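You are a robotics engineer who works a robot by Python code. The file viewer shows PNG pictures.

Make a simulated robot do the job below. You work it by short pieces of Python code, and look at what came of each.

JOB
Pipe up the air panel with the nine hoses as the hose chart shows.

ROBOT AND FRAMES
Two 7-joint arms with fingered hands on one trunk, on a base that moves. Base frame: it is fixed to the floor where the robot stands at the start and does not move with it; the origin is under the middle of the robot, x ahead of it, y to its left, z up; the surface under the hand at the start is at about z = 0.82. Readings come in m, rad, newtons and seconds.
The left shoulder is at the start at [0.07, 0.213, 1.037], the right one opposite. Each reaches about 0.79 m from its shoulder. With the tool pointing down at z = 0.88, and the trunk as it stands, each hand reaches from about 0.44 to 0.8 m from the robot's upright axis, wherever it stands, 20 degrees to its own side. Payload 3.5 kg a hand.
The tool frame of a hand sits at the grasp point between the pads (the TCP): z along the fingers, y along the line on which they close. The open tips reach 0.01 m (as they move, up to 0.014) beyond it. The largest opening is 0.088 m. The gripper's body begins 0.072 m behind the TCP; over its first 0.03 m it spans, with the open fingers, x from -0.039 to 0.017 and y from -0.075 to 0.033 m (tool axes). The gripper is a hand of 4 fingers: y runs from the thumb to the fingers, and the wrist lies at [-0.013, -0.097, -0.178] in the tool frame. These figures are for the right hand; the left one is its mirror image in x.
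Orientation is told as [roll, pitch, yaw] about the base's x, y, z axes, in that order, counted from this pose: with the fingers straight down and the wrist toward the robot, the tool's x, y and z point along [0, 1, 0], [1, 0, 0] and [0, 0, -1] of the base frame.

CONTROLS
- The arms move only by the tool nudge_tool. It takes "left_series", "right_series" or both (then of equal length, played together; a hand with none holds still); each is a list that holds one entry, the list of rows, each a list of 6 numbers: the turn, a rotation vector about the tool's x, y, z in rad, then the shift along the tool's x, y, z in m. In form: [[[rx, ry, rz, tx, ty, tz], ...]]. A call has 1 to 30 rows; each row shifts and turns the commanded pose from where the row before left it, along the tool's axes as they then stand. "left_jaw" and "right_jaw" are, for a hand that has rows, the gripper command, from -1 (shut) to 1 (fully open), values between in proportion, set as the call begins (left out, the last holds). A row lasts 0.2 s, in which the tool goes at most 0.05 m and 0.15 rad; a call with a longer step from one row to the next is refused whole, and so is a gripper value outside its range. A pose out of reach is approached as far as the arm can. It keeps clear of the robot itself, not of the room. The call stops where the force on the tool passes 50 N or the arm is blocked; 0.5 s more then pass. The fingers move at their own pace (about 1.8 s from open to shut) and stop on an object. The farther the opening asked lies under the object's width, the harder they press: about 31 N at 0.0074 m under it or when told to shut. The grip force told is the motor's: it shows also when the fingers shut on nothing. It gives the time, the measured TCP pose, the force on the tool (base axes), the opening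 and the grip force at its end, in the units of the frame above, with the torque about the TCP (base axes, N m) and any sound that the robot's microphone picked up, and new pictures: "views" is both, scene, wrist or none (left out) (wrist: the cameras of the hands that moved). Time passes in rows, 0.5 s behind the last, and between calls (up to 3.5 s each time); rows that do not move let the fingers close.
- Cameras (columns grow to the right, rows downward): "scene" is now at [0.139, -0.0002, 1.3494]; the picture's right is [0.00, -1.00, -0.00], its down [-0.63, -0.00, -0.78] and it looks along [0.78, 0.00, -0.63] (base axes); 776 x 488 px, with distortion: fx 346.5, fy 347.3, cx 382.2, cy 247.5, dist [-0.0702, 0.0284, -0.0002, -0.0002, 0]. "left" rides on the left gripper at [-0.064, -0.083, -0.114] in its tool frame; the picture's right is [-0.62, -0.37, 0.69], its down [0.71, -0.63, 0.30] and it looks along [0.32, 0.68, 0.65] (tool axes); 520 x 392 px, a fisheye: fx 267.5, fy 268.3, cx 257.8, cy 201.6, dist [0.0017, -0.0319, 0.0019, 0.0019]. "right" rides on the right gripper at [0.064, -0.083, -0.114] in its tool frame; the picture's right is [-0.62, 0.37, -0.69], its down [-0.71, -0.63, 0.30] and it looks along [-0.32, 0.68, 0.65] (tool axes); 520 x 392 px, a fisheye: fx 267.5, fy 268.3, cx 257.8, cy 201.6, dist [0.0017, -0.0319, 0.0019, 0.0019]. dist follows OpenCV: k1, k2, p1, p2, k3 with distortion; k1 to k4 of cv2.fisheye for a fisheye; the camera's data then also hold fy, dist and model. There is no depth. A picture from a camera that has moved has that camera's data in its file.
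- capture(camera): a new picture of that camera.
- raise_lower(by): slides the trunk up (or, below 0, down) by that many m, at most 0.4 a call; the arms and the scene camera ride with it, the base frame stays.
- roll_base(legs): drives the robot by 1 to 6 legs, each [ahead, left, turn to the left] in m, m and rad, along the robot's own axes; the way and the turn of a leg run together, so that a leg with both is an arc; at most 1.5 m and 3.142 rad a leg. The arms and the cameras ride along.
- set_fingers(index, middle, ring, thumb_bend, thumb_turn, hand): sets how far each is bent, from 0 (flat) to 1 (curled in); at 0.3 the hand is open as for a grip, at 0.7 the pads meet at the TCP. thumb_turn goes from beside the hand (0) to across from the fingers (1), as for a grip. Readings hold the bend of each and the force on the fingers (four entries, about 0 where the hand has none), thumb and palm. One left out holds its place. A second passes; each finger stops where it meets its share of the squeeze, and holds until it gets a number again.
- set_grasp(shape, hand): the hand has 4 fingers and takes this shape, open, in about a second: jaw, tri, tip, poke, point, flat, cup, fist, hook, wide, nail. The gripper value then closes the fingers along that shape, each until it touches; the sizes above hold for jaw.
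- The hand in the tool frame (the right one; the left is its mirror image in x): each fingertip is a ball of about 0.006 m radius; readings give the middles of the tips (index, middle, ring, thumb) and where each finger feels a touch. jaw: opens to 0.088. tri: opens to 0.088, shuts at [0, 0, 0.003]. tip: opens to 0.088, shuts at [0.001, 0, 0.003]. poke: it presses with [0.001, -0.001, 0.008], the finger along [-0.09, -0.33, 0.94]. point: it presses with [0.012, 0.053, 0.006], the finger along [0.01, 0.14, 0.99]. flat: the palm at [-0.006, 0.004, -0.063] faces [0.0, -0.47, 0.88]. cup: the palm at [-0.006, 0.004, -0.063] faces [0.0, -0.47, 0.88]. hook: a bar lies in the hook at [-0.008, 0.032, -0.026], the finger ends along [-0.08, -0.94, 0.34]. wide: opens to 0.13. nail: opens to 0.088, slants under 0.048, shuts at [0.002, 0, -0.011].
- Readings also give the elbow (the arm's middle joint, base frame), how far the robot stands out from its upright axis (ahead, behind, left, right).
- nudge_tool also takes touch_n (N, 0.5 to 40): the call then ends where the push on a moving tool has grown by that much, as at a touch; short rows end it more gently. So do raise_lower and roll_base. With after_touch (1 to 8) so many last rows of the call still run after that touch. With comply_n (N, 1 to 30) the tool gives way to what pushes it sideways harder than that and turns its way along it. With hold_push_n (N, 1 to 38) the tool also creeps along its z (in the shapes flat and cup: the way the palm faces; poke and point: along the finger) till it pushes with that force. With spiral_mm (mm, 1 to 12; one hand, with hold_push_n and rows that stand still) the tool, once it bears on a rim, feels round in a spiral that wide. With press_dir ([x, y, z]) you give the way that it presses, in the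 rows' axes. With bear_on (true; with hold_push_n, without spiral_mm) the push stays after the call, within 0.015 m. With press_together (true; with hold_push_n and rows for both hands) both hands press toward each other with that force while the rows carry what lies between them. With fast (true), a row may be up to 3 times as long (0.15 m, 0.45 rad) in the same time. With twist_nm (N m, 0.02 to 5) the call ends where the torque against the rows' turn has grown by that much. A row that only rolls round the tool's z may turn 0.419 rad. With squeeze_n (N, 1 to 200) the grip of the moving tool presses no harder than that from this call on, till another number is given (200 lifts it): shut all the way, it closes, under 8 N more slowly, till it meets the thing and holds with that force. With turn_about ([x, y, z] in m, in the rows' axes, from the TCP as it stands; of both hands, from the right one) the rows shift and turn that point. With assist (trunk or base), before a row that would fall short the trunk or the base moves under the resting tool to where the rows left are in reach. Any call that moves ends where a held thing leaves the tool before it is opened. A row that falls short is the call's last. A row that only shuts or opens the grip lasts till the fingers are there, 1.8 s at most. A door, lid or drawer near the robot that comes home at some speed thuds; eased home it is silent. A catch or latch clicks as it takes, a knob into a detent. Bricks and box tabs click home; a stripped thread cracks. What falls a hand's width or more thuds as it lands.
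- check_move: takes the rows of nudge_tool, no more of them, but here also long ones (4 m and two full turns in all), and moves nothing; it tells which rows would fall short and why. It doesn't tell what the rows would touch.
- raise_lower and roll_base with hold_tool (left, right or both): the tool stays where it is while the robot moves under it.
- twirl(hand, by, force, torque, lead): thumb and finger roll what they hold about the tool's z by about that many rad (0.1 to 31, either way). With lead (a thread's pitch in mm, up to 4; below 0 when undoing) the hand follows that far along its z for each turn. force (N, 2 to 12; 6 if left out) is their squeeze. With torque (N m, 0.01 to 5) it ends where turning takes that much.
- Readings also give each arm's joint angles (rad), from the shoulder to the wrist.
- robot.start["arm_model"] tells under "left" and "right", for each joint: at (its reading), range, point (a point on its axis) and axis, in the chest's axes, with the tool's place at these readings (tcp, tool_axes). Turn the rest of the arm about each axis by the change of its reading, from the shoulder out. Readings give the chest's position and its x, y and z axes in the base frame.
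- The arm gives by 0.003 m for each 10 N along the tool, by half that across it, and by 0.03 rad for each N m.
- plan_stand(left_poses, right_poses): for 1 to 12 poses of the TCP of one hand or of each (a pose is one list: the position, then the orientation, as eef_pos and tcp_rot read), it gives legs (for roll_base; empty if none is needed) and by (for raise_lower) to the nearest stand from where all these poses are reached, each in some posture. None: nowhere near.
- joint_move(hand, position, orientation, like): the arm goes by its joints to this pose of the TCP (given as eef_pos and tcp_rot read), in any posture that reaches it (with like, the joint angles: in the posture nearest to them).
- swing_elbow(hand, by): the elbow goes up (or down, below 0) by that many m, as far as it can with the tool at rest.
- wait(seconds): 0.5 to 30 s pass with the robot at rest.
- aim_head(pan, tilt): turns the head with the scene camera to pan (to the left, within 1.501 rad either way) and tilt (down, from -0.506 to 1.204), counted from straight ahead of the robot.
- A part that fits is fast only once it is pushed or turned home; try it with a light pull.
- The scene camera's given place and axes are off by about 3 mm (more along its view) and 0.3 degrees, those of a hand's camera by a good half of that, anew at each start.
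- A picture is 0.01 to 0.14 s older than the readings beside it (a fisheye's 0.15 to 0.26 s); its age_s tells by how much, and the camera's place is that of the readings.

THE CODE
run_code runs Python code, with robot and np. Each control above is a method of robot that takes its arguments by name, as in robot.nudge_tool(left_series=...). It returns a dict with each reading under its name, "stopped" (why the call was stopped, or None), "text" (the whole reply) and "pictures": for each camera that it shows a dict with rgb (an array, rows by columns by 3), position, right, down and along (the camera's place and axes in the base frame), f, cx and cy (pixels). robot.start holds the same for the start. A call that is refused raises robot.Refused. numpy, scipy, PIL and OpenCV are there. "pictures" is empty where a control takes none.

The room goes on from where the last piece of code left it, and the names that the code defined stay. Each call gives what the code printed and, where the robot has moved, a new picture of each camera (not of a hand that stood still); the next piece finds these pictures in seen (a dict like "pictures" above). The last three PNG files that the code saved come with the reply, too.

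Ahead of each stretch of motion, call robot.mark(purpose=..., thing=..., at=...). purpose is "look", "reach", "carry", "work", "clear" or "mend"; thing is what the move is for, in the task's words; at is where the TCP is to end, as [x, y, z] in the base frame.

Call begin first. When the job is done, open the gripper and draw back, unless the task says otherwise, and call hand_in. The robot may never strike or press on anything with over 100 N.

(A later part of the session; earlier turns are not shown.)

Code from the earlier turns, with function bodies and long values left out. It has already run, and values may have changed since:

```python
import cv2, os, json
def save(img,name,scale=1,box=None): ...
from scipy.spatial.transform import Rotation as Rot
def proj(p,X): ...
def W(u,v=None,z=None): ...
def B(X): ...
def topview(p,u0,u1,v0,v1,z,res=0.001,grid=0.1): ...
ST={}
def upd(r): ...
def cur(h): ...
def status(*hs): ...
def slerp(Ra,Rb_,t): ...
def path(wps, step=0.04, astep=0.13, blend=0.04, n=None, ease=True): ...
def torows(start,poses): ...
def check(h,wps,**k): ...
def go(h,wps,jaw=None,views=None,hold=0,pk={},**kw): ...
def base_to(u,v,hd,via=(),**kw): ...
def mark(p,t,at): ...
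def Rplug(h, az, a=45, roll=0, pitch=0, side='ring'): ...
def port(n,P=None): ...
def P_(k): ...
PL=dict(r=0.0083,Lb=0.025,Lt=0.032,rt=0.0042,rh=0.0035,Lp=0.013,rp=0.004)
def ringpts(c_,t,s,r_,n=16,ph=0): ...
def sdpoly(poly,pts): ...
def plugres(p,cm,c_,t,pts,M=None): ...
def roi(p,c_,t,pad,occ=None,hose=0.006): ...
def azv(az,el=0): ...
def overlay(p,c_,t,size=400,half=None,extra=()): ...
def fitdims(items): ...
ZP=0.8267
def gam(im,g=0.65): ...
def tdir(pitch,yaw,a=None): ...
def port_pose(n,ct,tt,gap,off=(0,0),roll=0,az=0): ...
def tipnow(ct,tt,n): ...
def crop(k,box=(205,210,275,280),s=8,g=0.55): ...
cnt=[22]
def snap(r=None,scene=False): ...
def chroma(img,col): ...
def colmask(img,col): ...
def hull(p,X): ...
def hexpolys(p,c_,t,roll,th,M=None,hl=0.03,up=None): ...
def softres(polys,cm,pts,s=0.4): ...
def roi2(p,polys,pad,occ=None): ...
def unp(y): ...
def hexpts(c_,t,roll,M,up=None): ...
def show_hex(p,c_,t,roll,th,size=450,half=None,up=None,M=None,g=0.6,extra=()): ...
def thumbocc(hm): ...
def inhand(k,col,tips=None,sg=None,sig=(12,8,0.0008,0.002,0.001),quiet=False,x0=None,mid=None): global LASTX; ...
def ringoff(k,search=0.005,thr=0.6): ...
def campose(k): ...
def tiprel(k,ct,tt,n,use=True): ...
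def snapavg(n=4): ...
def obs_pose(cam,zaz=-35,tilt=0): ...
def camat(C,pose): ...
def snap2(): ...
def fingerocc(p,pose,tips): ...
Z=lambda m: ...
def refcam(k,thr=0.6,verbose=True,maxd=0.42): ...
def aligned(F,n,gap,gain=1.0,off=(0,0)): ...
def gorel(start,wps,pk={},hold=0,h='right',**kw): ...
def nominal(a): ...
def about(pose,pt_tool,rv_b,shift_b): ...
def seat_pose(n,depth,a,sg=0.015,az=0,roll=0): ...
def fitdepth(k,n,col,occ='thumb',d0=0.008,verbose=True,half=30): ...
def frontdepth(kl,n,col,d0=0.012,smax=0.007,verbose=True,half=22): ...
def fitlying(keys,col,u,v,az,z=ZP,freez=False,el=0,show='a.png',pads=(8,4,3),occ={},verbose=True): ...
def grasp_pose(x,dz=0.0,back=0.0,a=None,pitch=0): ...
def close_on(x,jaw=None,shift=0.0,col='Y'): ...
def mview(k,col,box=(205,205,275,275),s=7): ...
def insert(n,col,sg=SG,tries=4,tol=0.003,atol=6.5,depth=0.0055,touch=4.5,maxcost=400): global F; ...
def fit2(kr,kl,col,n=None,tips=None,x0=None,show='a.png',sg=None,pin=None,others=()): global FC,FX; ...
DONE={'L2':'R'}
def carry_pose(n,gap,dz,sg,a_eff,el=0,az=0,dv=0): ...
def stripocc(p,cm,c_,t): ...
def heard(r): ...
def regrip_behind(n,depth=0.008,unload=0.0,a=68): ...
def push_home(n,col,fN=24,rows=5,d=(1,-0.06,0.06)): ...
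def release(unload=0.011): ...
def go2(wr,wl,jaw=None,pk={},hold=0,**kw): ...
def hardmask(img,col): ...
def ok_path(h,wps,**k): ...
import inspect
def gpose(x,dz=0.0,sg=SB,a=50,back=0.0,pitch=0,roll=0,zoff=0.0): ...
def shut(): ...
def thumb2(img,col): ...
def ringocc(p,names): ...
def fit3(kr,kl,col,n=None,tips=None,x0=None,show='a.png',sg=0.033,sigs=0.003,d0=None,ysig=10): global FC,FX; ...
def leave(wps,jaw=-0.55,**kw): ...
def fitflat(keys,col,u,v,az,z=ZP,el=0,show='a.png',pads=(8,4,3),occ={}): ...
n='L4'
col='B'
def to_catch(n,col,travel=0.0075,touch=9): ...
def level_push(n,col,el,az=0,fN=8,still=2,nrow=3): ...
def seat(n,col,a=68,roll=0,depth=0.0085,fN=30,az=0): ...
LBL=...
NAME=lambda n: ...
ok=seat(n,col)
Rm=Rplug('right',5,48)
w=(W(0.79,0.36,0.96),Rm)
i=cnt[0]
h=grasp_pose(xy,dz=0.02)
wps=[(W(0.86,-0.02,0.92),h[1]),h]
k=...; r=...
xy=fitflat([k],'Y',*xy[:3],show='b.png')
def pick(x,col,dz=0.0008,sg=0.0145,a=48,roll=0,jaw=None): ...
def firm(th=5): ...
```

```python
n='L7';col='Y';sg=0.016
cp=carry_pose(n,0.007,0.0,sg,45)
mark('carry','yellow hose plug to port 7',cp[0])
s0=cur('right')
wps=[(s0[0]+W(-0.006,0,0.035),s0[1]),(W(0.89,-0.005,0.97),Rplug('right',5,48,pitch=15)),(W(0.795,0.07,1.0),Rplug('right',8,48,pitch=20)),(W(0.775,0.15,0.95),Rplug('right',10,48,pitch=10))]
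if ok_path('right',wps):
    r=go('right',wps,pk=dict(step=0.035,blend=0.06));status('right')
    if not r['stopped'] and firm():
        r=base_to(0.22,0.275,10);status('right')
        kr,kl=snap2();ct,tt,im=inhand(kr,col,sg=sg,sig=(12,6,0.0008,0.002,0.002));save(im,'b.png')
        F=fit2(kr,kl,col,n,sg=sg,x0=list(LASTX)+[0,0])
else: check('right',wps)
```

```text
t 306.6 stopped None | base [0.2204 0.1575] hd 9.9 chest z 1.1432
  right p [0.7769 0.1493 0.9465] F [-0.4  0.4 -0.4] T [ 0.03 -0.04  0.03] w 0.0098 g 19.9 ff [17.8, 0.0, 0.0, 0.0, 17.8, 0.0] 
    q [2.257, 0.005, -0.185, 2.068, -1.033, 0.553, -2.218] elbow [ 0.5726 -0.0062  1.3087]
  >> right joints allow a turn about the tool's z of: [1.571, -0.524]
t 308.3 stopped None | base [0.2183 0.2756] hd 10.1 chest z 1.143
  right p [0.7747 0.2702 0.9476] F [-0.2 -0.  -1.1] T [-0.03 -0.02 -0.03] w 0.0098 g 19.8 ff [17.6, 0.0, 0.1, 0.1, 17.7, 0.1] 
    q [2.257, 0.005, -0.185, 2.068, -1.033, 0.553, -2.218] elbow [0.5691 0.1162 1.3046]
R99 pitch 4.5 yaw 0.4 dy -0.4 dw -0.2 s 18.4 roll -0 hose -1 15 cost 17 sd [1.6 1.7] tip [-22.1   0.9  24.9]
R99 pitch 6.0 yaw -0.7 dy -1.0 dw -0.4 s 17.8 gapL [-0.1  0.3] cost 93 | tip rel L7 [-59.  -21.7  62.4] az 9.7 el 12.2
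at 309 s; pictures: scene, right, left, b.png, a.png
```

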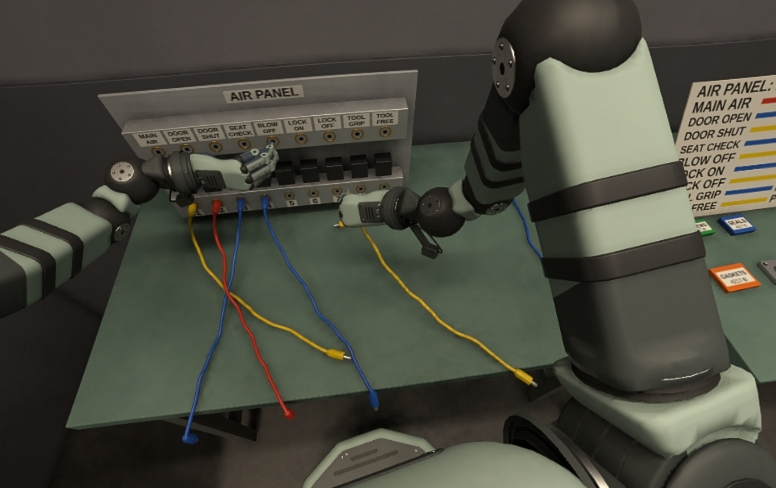

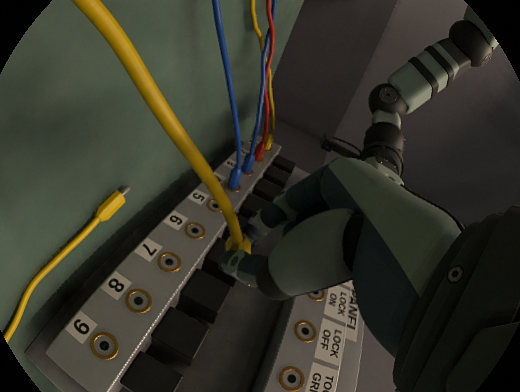

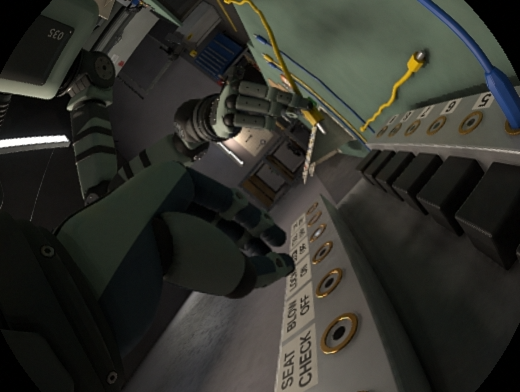

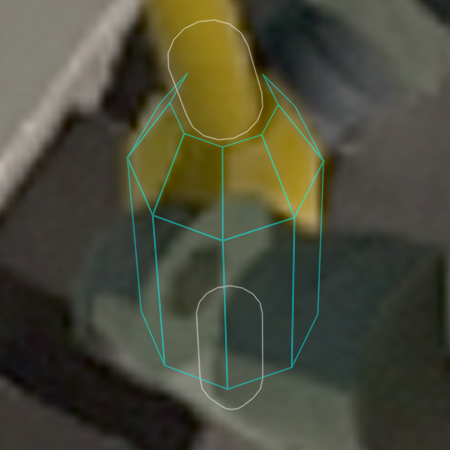

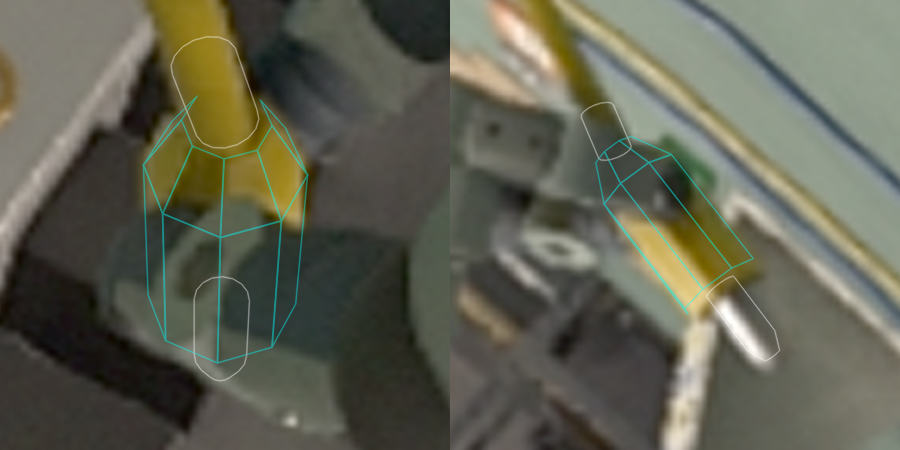

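```python
def align2(F,n,gap,gel=1.0,gaz=0.6,elb=1.0,off=(0,0)):
    tp,tR=F['tool'];d=F['t'];az=np.degrees(np.arctan2(d[1],d[0]));el=np.degrees(np.arcsin(d[2]))
    Rm=Rot.from_rotvec(W(np.radians([0,gel*(el+elb),-gaz*az]))).as_matrix()@tR
    return W(port(n)+[-gap,off[0],off[1]])-Rm@(F['ct']+F['tt']*PL['Lp']),Rm
def plug_in(n,col,sg,tries=3,tol=0.0045,atol=8,touch=6,maxcost=400,x0=None,travel=0.011):
    global F
    for i in range(tries):
        kr,kl=snap2();F=fit2(kr,kl,col,n,show='a.png',sg=sg,x0=x0);e=F['e'];an=np.degrees(np.arccos(F['t'][0]));x0=FX
        if np.abs(e[1:]).max()>0.025 or an>35 or FC>maxcost: print('implausible');return None
        if np.hypot(*e[1:])<tol and an<atol:
            g=max(min(-e[0]-0.001,0.003),0.0015);w1=align2(F,n,g,off=(0,-0.0002));w2=(w1[0]+W(g+travel,0,0),w1[1])
            rows=torows(F['tool'],path([F['tool'],w1],n=2 if an>4 else 1,ease=False)+path([w1,w2],step=0.0028,ease=False))
            r=upd(robot.nudge_tool(right_series=[rows],touch_n=touch));status('right')
            kr,kl=snap2();F=fit2(kr,kl,col,n,show='c.png',sg=sg,x0=x0)
            dp,im=frontdepth(kl,n,col,d0=max(F['e'][0],0),smax=0.005);save(im,'b.png')
            return dp
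        if i==tries-1: return None
        r=gorel(F['tool'],[align2(F,n,0.005,gel=0.9,off=(0,-0.0003))],pk=dict(step=0.008,astep=0.1),hold=1);print('t',ST['time'])
sg=0.018
cp=carry_pose(n,0.007,0.0,sg,42.5)
r=go('right',[(cp[0]+W(-0.02,-0.003,0.008),cp[1]),cp],pk=dict(step=0.025,blend=0.02),hold=2);status('right')
dp=plug_in(n,col,sg);print(dp)
```

```text
t 310.0 stopped None | base [0.2182 0.2756] hd 10.1 chest z 1.1435
  right p [0.8293 0.2974 0.8911] F [-0.9 -1.1 -0.1] T [0.04 0.01 0.  ] w 0.0098 g 20.5 ff [17.5, 0.0, 0.1, 0.1, 17.6, 0.0] 
    q [2.15, -0.12, -0.082, 1.726, -0.623, 0.401, -1.531] elbow [0.5804 0.1574 1.2784]
  >> right joints allow a turn about the tool's z of: [2.793, -0.873]
R100 pitch 6.3 yaw -4.0 dy -0.0 dw 0.5 s 19.4 gapL [-0.3  0.6] cost 103 | tip rel L7 [-4.9 -0.9 -3.6] az -4.0 el -4.0
t 312.1 stopped stopped in row 6 (right hand): the force on the tool changed by as much as was asked; the commanded pose now lies on the row's line, as far along as the tool got | base [0.2183 0.2756] hd 10.1 chest z 1.1435
  right p [0.8339 0.2979 0.8931] F [-1.  -1.4  1. ] T [-0.02  0.03  0.01] w 0.0103 g 19.8 ff [18.8, 0.0, 0.0, 0.0, 19.2, 0.1] 
    q [2.131, -0.113, -0.101, 1.709, -0.67, 0.421, -1.607] elbow [0.5825 0.1552 1.2757]
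  >> right joints allow a turn about the tool's z of: [3.142, -0.873]
  >> stopped in row 6 (right hand): the force on the tool changed by as much as was asked; the commanded pose now lies on the row's line, as far along as the tool got
R101 pitch 5.7 yaw -4.6 dy -0.1 dw 0.0 s 18.3 gapL [-0.5  1.5] cost 155 | tip rel L7 [-0.2  0.1  0.4] az -2.3 el -0.4
L101 L7 depth 0.7 dz 1.1 cost 10
0.000658667681628548
at 312 s; pictures: scene, right, a.png, c.png, b.png
```

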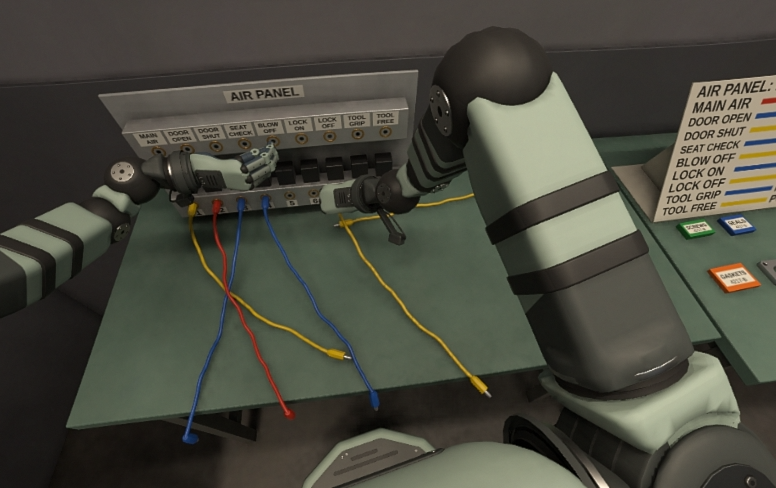

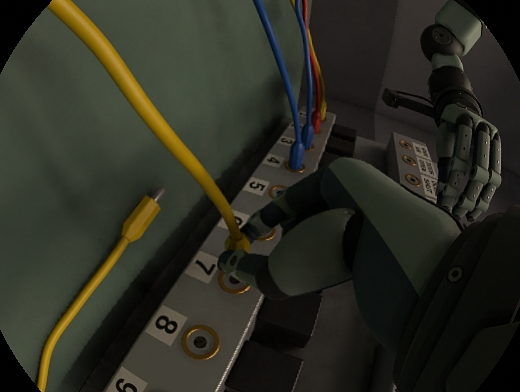

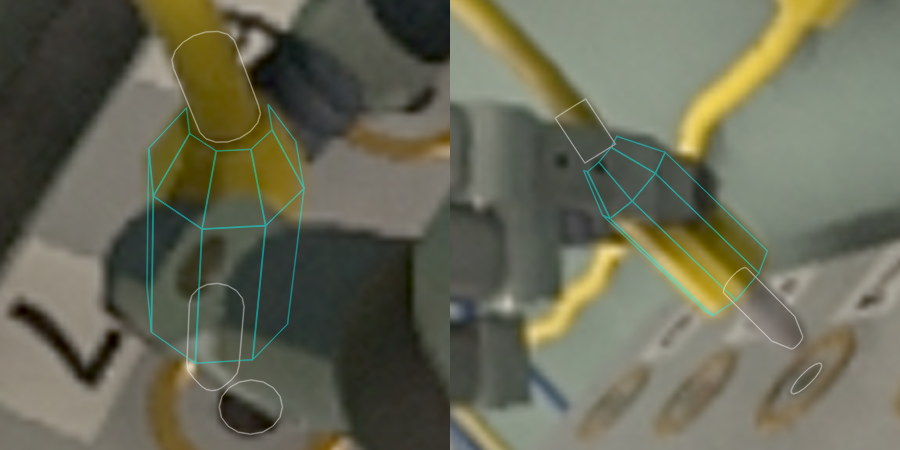

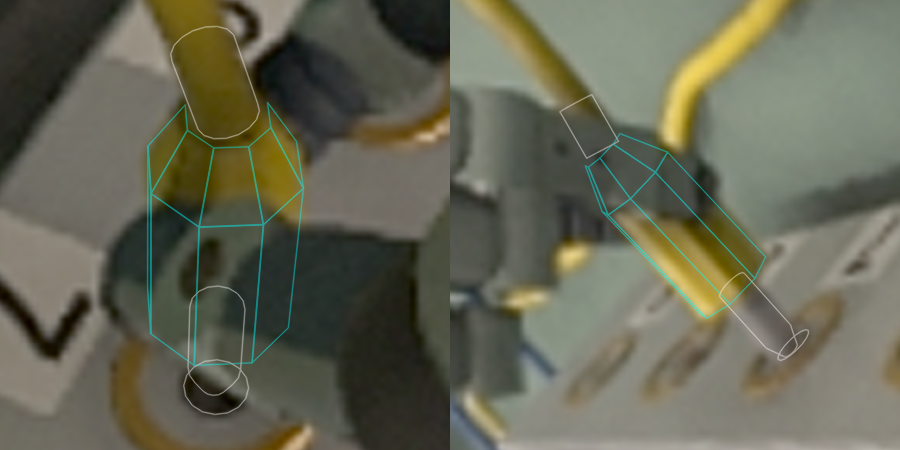

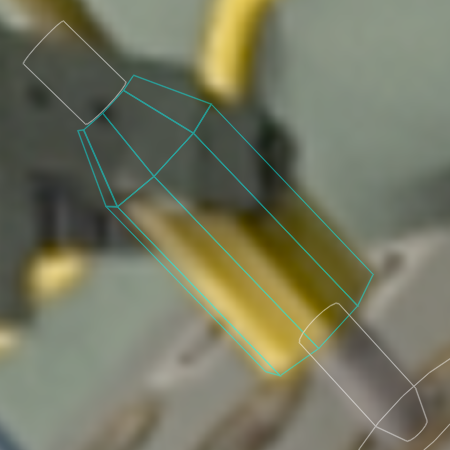

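```python
def zoomport(k,n,half=16,size=640,g=0.6):
    p=refcam(k,verbose=False);c=proj(p,W(port(n)));s=size/(2*half)
    M=np.array([[s,0,size/2-s*c[0]],[0,s,size/2-s*c[1]]]);im=cv2.warpAffine(gam(p['rgb'],g),M,(size,size),flags=cv2.INTER_CUBIC)
    T=lambda X:tuple(int(v) for v in np.round((proj(p,X)-c)*s+size/2))
    for d,cl in(((0,0.005,0),(0,255,0)),((0,0,0.005),(0,128,255)),((-0.005,0,0),(255,0,0))):
        cv2.circle(im,T(W(port(n)+d)),4,cl,-1)
    for X in ringpts(W(port(n)),W(1,0,0),0,0.0032): cv2.circle(im,T(X),1,(255,255,255),-1)
    return im
save(np.vstack([np.hstack([zoomport('R100',n),zoomport('L100',n)]),np.hstack([zoomport('R101',n),zoomport('L101',n)])]),'a.png')
```

```text
at 312 s; pictures: a.png
```

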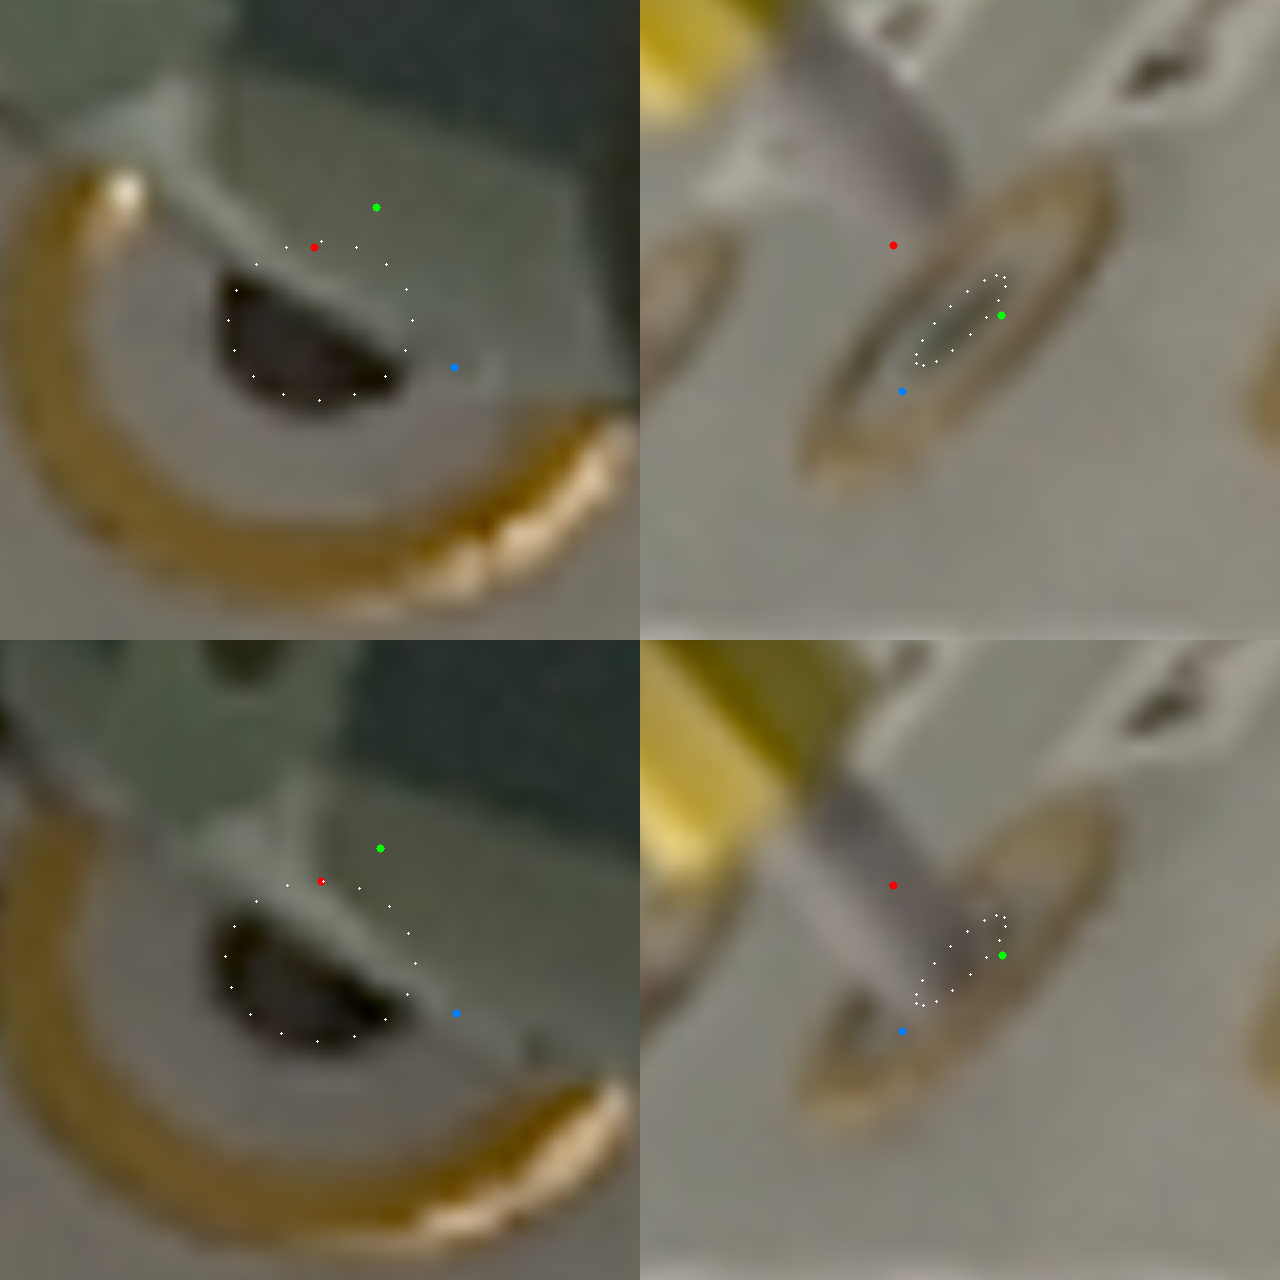

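```python
src=inspect.getsource(fit2)
src=src.replace('x[0]/20,x[1]/10,','x[0]/20,(x[1]-Y0)/YS,').replace('x[8:10]/0.0004','x[8:10]/GS')
YS=0.5;Y0=0;GS=0.0004
import linecache
def redefine(src,name):
    fn='<redef %s %d>'%(name,len(linecache.cache));linecache.cache[fn]=(len(src),None,src.splitlines(True),fn);exec(compile(src,fn,'exec'),globals())
redefine(src,'fit2')
tY=[[0.001,0.0105,0.0032]]*3+[[-0.0004,-0.0101,0.0018]];tB=[[0.0017,0.0081,0.0041]]*3+[[0.0002,-0.0109,0.0027]]
print(ST['right_fingertips'])
dn=dict(DONE);DONE.pop('L4')
for k_ in(89,90,92): fit2('R%d'%k_,'L%d'%k_,'B','L4',tips=tB,sg=0.018,show=None)
DONE.update(dn)
fit2('R100','L100','Y','L7',sg=0.018,show='a.png');F=fit2('R101','L101','Y','L7',sg=0.018,show='b.png')
```

```text
[[0.0017, 0.0094, 0.0031], [-0.0067, -0.0022, -0.0487], [-0.0217, -0.0041, -0.0548], [0.0016, -0.0086, 0.0023]]
R89 pitch 0.4 yaw -0.4 dy 1.1 dw 2.1 s 17.5 gapL [-0.   0.1] cost 95 | tip rel L4 [-6.  -0.7  0.8] az -0.6 el 5.2
R90 pitch -0.0 yaw -0.9 dy 0.4 dw 2.1 s 17.0 gapL [-0.3  1.1] cost 93 | tip rel L4 [2.7 0.7 0.1] az -1.0 el 5.7
R92 pitch -3.1 yaw -1.4 dy 0.7 dw 1.7 s 15.4 gapL [0.  0.7] cost 145 | tip rel L4 [6.1 1.7 1.9] az -1.8 el 1.4
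R100 pitch 5.5 yaw -0.7 dy 0.8 dw -0.2 s 19.2 gapL [-0.2  0.8] cost 110 | tip rel L7 [-4.9  1.2 -3. ] az -0.7 el -3.2
R101 pitch 5.4 yaw -0.5 dy 0.2 dw -0.1 s 18.1 gapL [-0.4  1.8] cost 169 | tip rel L7 [-0.3  2.8  0.8] az 1.8 el -0.1
at 312 s; pictures: a.png, b.png
```

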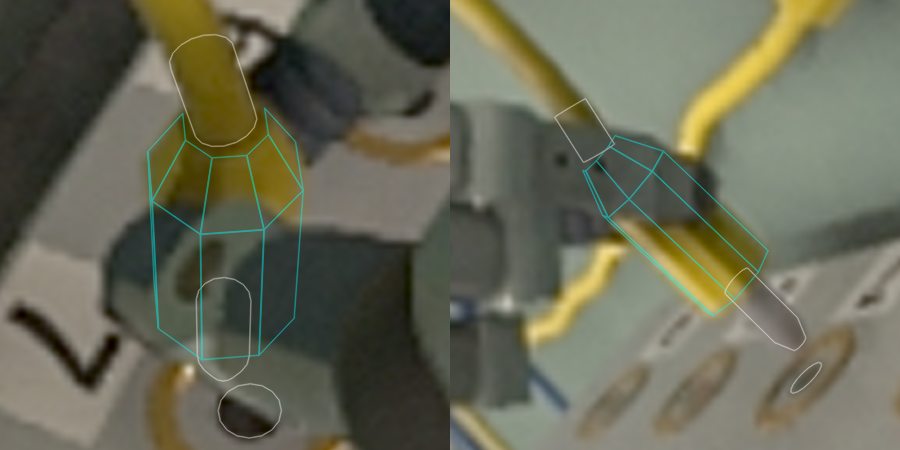

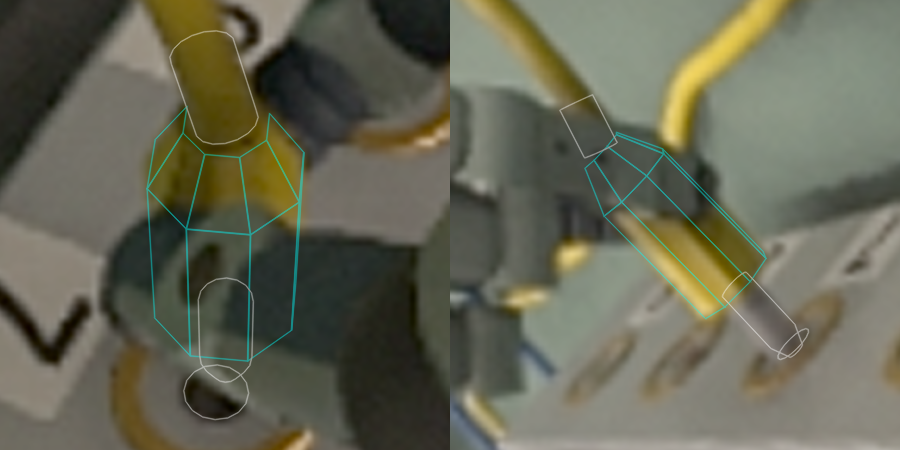

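```python
def retry(n,col,sg,dv,dz,back=0.002,travel=0.012,touch=6):
    s0=cur('right');w0=(s0[0]+W(-back,dv*0.3,dz*0.3),s0[1]);w1=(s0[0]+W(-back,dv,dz),s0[1]);w2=(s0[0]+W(travel,dv,dz),s0[1])
    r=upd(robot.nudge_tool(right_series=[torows(s0,[w0,w1]+path([w1,w2],step=0.0028,ease=False))],touch_n=touch));status('right')
    global F
    kr,kl=snap2();F=fit2(kr,kl,col,n,show='c.png',sg=sg)
    dp,im=frontdepth(kl,n,col,d0=max(F['e'][0],0),smax=0.005);save(np.hstack([zoomport(kr,n,size=450),im]),'b.png');return dp
dp=retry(n,col,0.018,-0.0026,-0.001)
```

```text
t 314.7 stopped stopped in row 6 (right hand): the force on the tool changed by as much as was asked; the commanded pose now lies on the row's line, as far along as the tool got | base [0.2183 0.2756] hd 10.1 chest z 1.1435
  right p [0.8354 0.2945 0.8924] F [-1.4  0.1 -0.5] T [ 0.03  0.02 -0.04] w 0.0103 g 20.1 ff [18.9, 0.0, 0.0, 0.0, 19.2, 0.1] 
    q [2.131, -0.108, -0.108, 1.707, -0.679, 0.41, -1.611] elbow [0.582  0.1537 1.2746]
  >> right joints allow a turn about the tool's z of: [3.142, -0.873]
  >> stopped in row 6 (right hand): the force on the tool changed by as much as was asked; the commanded pose now lies on the row's line, as far along as the tool got
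R102 pitch 6.1 yaw -0.3 dy 0.2 dw 0.1 s 18.7 gapL [-0.3  1.2] cost 90 | tip rel L7 [ 1.2 -0.2  0.3] az 2.2 el -1.2
L102 L7 depth 1.2 dz 1.8 cost 12
at 315 s; pictures: scene, right, c.png, b.png
```

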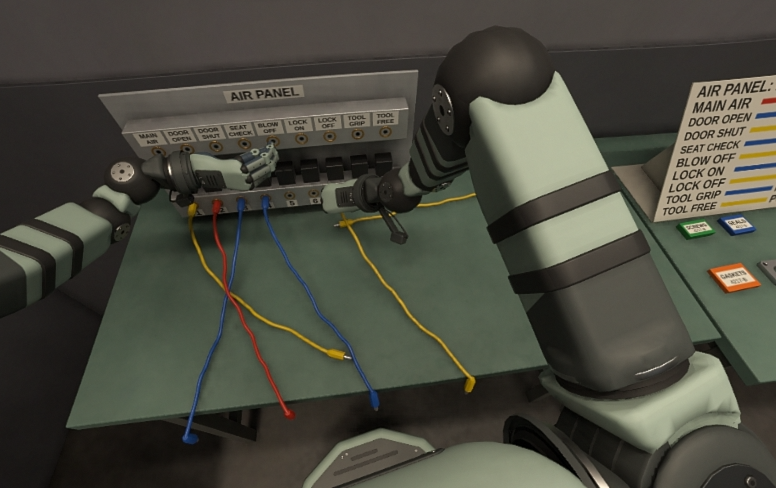

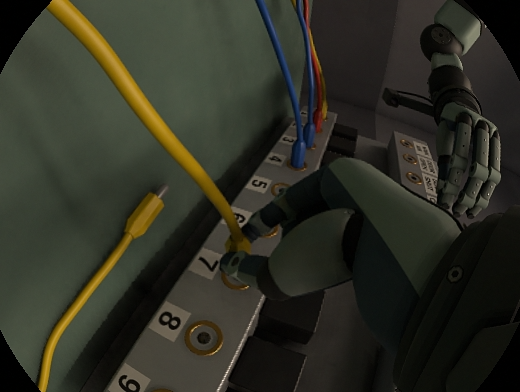

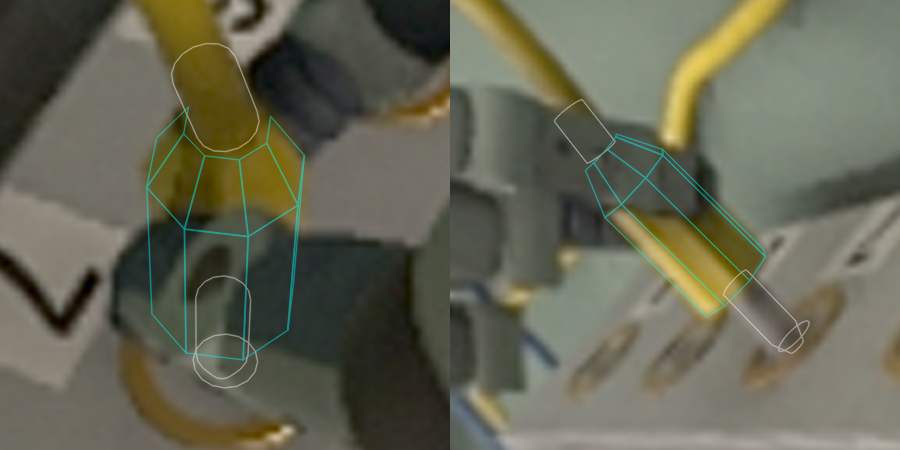

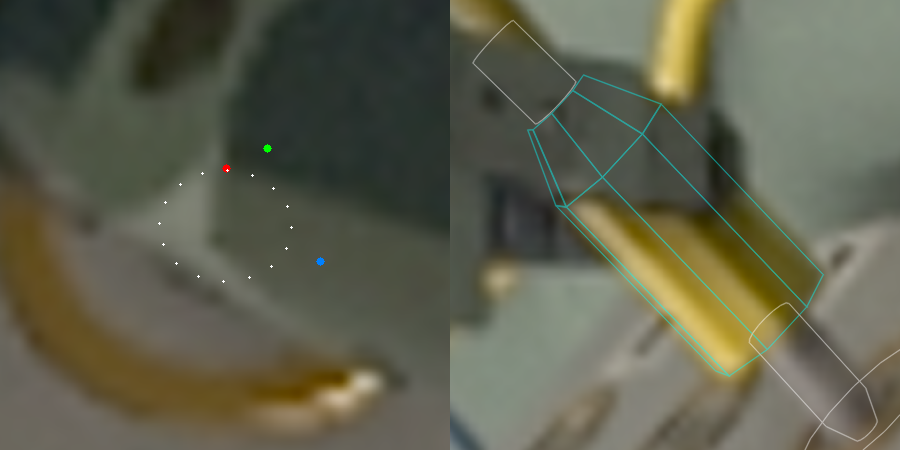

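```python
save(np.vstack([np.hstack([zoomport('L101','L7',size=560),zoomport('L102','L7',size=560),zoomport('L90','L4',size=560)]),np.hstack([zoomport('L71','L3',size=560),zoomport('L72','L3',size=560),zoomport('L92','L4',size=560)])]),'a.png')
```

```text
at 315 s; pictures: a.png
```

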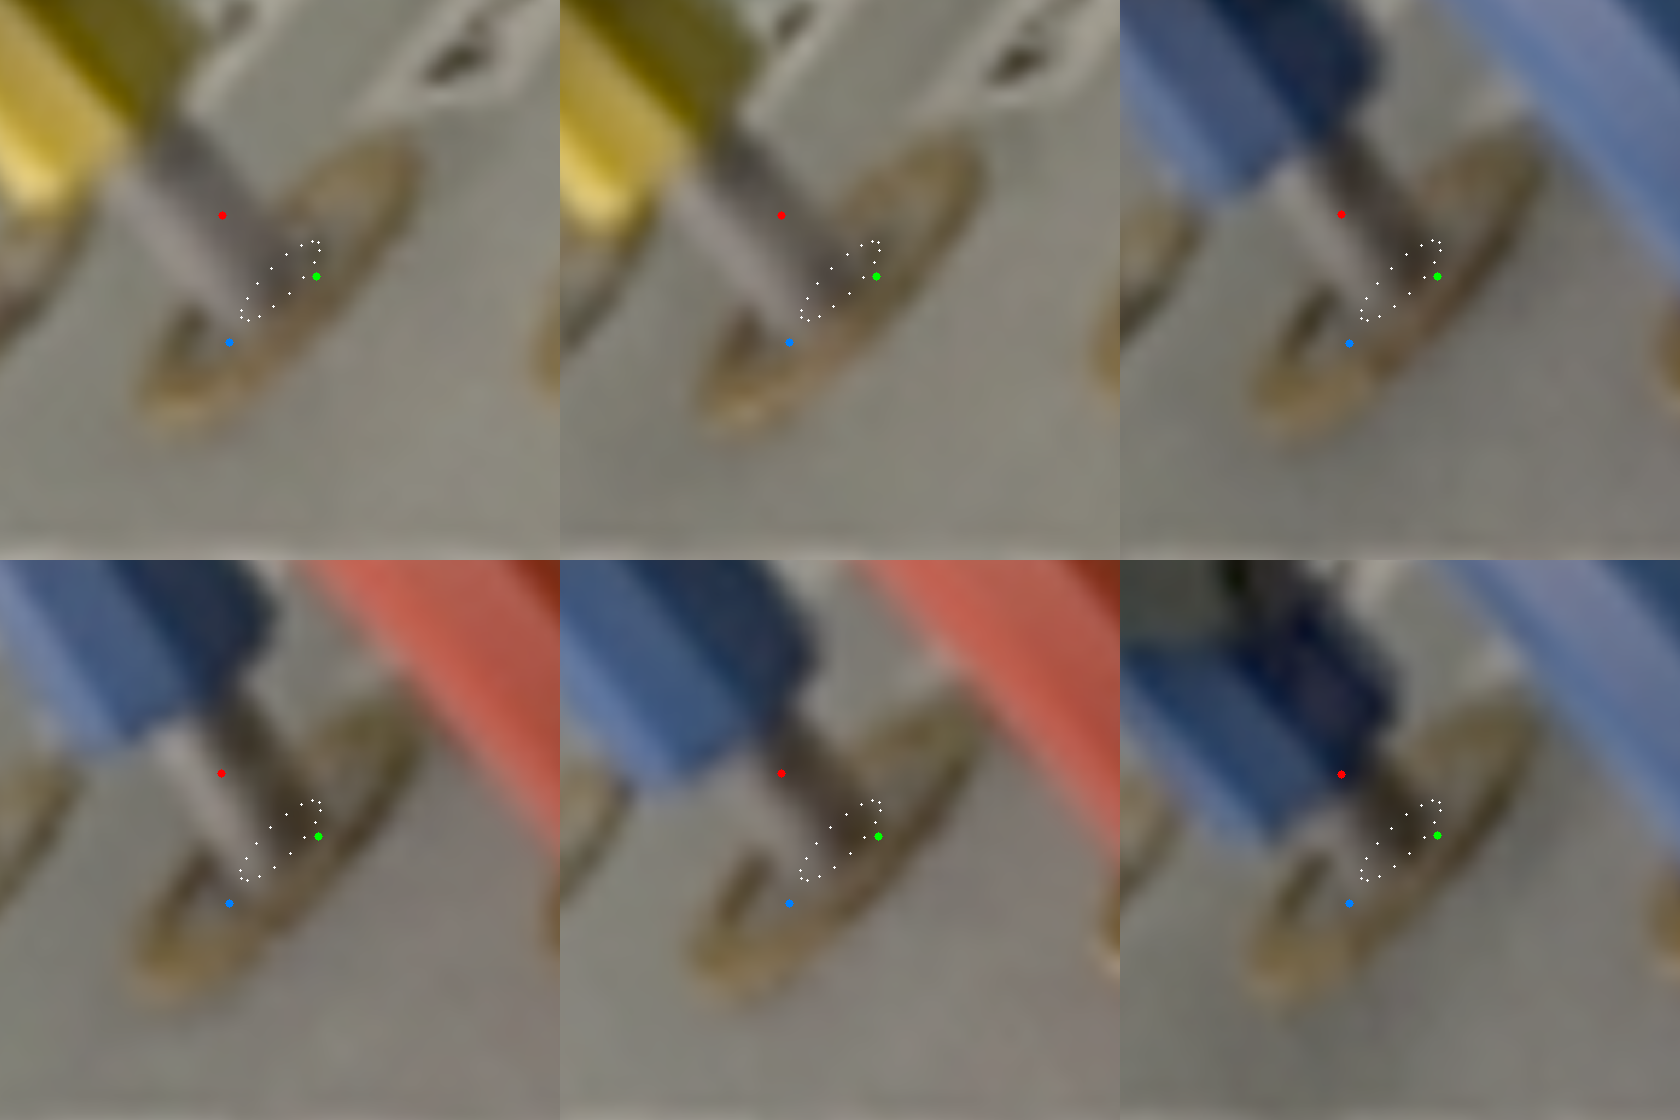

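```python
dp=retry(n,col,0.018,0.0,-0.0015,back=0.0012,travel=0.011)
```

```text
t 316.4 stopped stopped in row 6 (right hand): the force on the tool changed by as much as was asked; the commanded pose now lies on the row's line, as far along as the tool got | base [0.2183 0.2756] hd 10.1 chest z 1.1438
  right p [0.8358 0.2945 0.8908] F [ 0.  -2.3 -0.4] T [-0.02  0.02 -0.01] w 0.0103 g 20.4 ff [18.0, 0.0, 0.0, 0.0, 19.2, 0.1] 
    q [2.122, -0.105, -0.108, 1.705, -0.686, 0.421, -1.62] elbow [0.5853 0.1538 1.2751]
  >> right joints allow a turn about the tool's z of: [3.142, -0.873]
  >> stopped in row 6 (right hand): the force on the tool changed by as much as was asked; the commanded pose now lies on the row's line, as far along as the tool got
R103 pitch 7.7 yaw -0.8 dy -0.1 dw -0.2 s 18.6 gapL [-0.4  1. ] cost 100 | tip rel L7 [ 1.8 -1.2 -1.8] az 1.8 el -2.4
L103 L7 depth 1.6 dz 0.5 cost 12
at 316 s; pictures: scene, c.png, b.png
```

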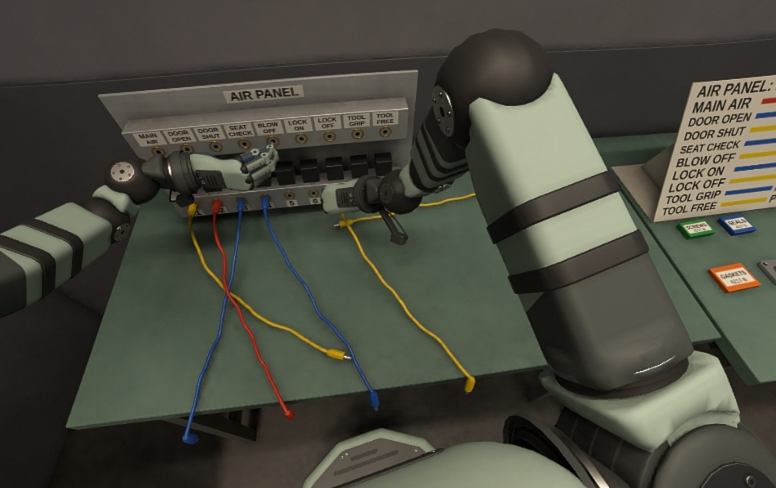

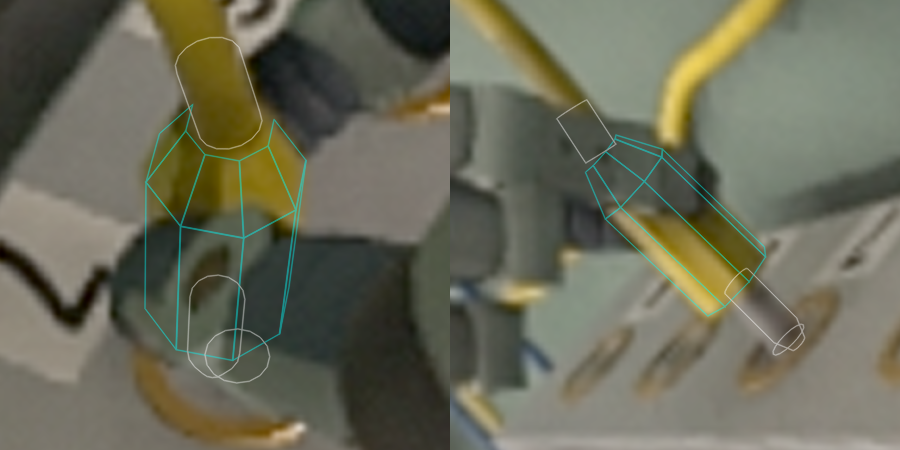

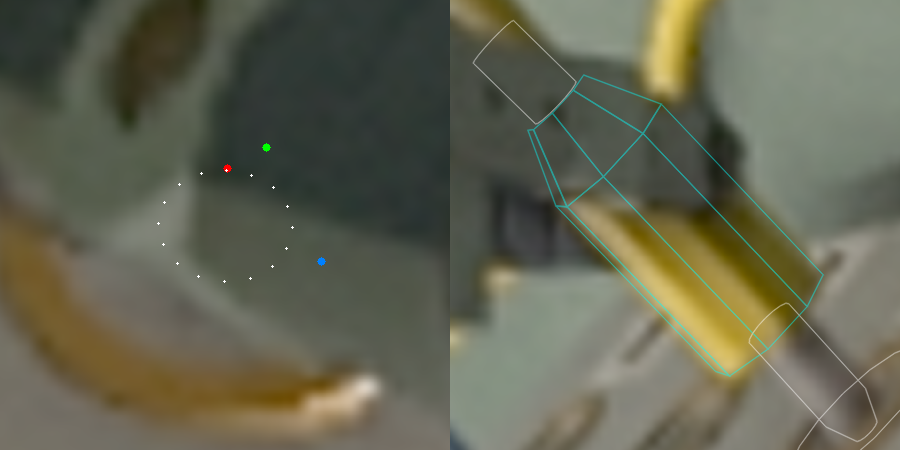

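```python
def press(fN=6,nrows=4,shift=(0,0)):
    s0=cur('right');pd=s0[1].T@W(1,0,0)
    rows=torows(s0,path([s0,(s0[0]+W(0,*shift),s0[1])],n=2,ease=False))+[[0.]*6]*(nrows-2)
    r=upd(robot.nudge_tool(right_series=[rows],hold_push_n=fN,press_dir=[float(v) for v in pd]))
    print('moved',np.round(B(cur('right')[0]-s0[0])*1000,1),'F',np.round(B(ST['right_contact_force']),1),'mean',np.round(B(ST['right_mean force']),2),'T',np.round(B(ST['right_wrist_torque']),2),ST['right_finger forces'],ST['right_fingertips'][0],ST['right_fingertips'][3])
press(7,5,(-0.0008,0))
kr,kl=snap2();F=fit2(kr,kl,col,n,show='c.png',sg=0.018)
dp,im=frontdepth(kl,n,col,d0=max(F['e'][0],0),smax=0.005);save(np.hstack([zoomport(kr,n,size=560),zoomport(kl,n,size=560)]),'b.png')
```

```text
moved [2.8 0.4 0.8] F [-5.4 -0.3 -1.3] mean [-4.2  -0.39 -0.71] T [-0.03  0.02  0.01] [18.5, 0.0, 0.0, 0.1, 18.9, 0.0] [0.0017, 0.0094, 0.0031] [0.0013, -0.0087, 0.0018]
R104 pitch 5.4 yaw 0.0 dy 0.2 dw 0.3 s 18.3 gapL [-0.5  0.7] cost 99 | tip rel L7 [ 4.2 -0.  -1. ] az 2.7 el -0.3
L104 L7 depth 3.9 dz 0.1 cost 6
at 318 s; pictures: scene, right, c.png, b.png
```

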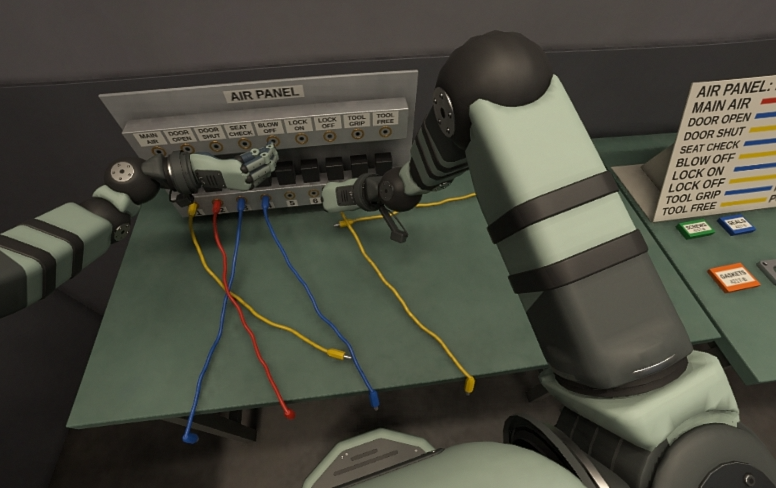

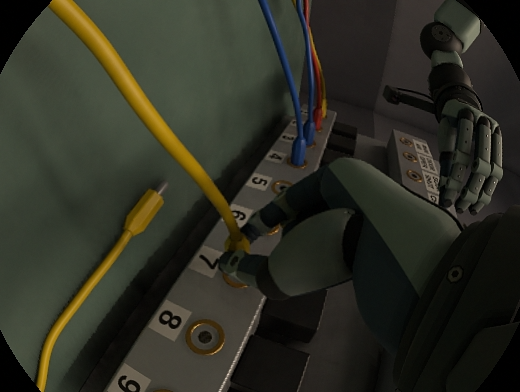

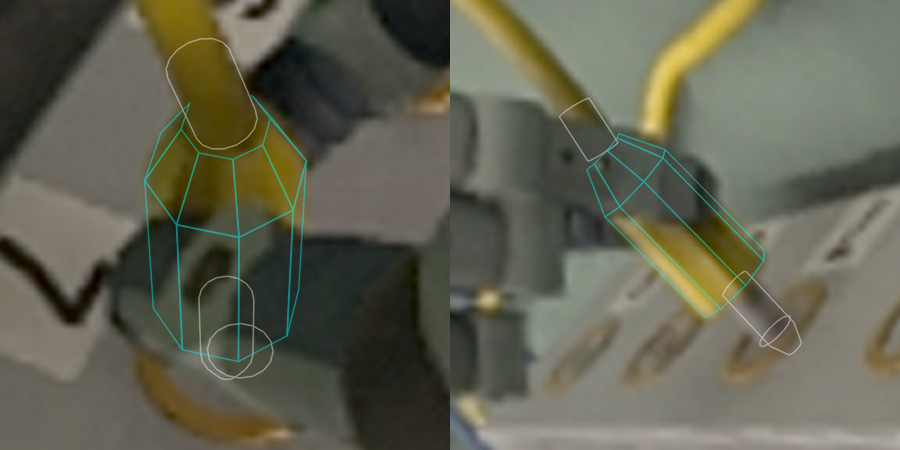

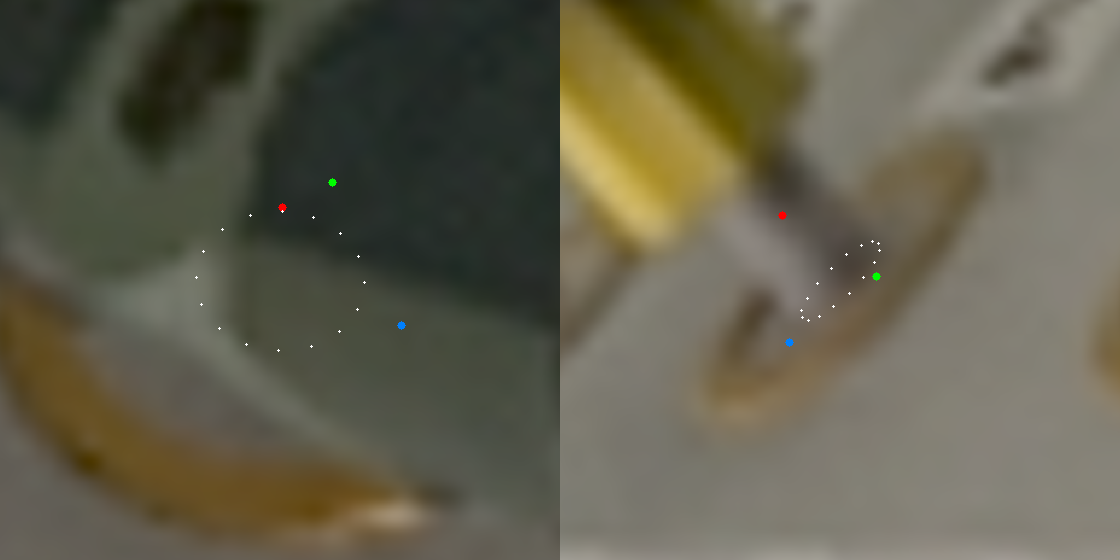

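```python
press(11,4)
kr,kl=snap2();dp,im=frontdepth(kl,n,col,d0=0.007,smax=0.005);save(im,'a.png')
if dp>0.006: print(seat(n,col))
```

```text
moved [3.6 0.3 0.5] F [-8.8 -0.   0.6] mean [-6.58 -0.85 -0.56] T [0.02 0.02 0.02] [19.4, 0.0, 0.1, 0.0, 19.3, 0.0] [0.0019, 0.0105, 0.0018] [0.0018, -0.0098, 0.0023]
L105 L7 depth 6.7 dz 0.4 cost 10
regrip err [ 0.0023 -0.0016  0.0007] None
regrip err [-0.0012  0.0018 -0.0004]
L106 L7 depth 7.0 dz 0.9 cost 12
w 0.0029 [3.4, 0.0, 0.0, 0.1, 2.3, 0.0] [[-0.0004, 0.0019, 0.0048], None, None, [-0.0016, -0.0056, 0.0051]]
t 325.7 stopped None | base [0.218  0.2756] hd 10.1 chest z 1.1433
  right p [0.8359 0.3023 0.8881] F [-26.3  -0.9   0.6] T [-0.02  0.04 -0.12] w 0.0 g 14.0 ff [12.5, 0.1, 0.0, 0.0, 12.0, 0.1] 
    q [1.981, -0.166, -0.117, 1.758, -0.78, 0.922, -1.943] elbow [0.5927 0.1727 1.2363]
  >> right joints allow a turn about the tool's z of: [1.745, -0.524]
  >> heard: snap
[ 0.01    0.0019 -0.0018] [[0.002, 0.0019, 0.0033], [-0.007, -0.0029, -0.0439], [-0.021, -0.005, -0.0503], [-0.0001, -0.0119, 0.0017]]
L107 L7 depth 14.9 dz 0.6 cost 15
True
at 326 s; pictures: scene, right, a.png, c.png, b.png
```

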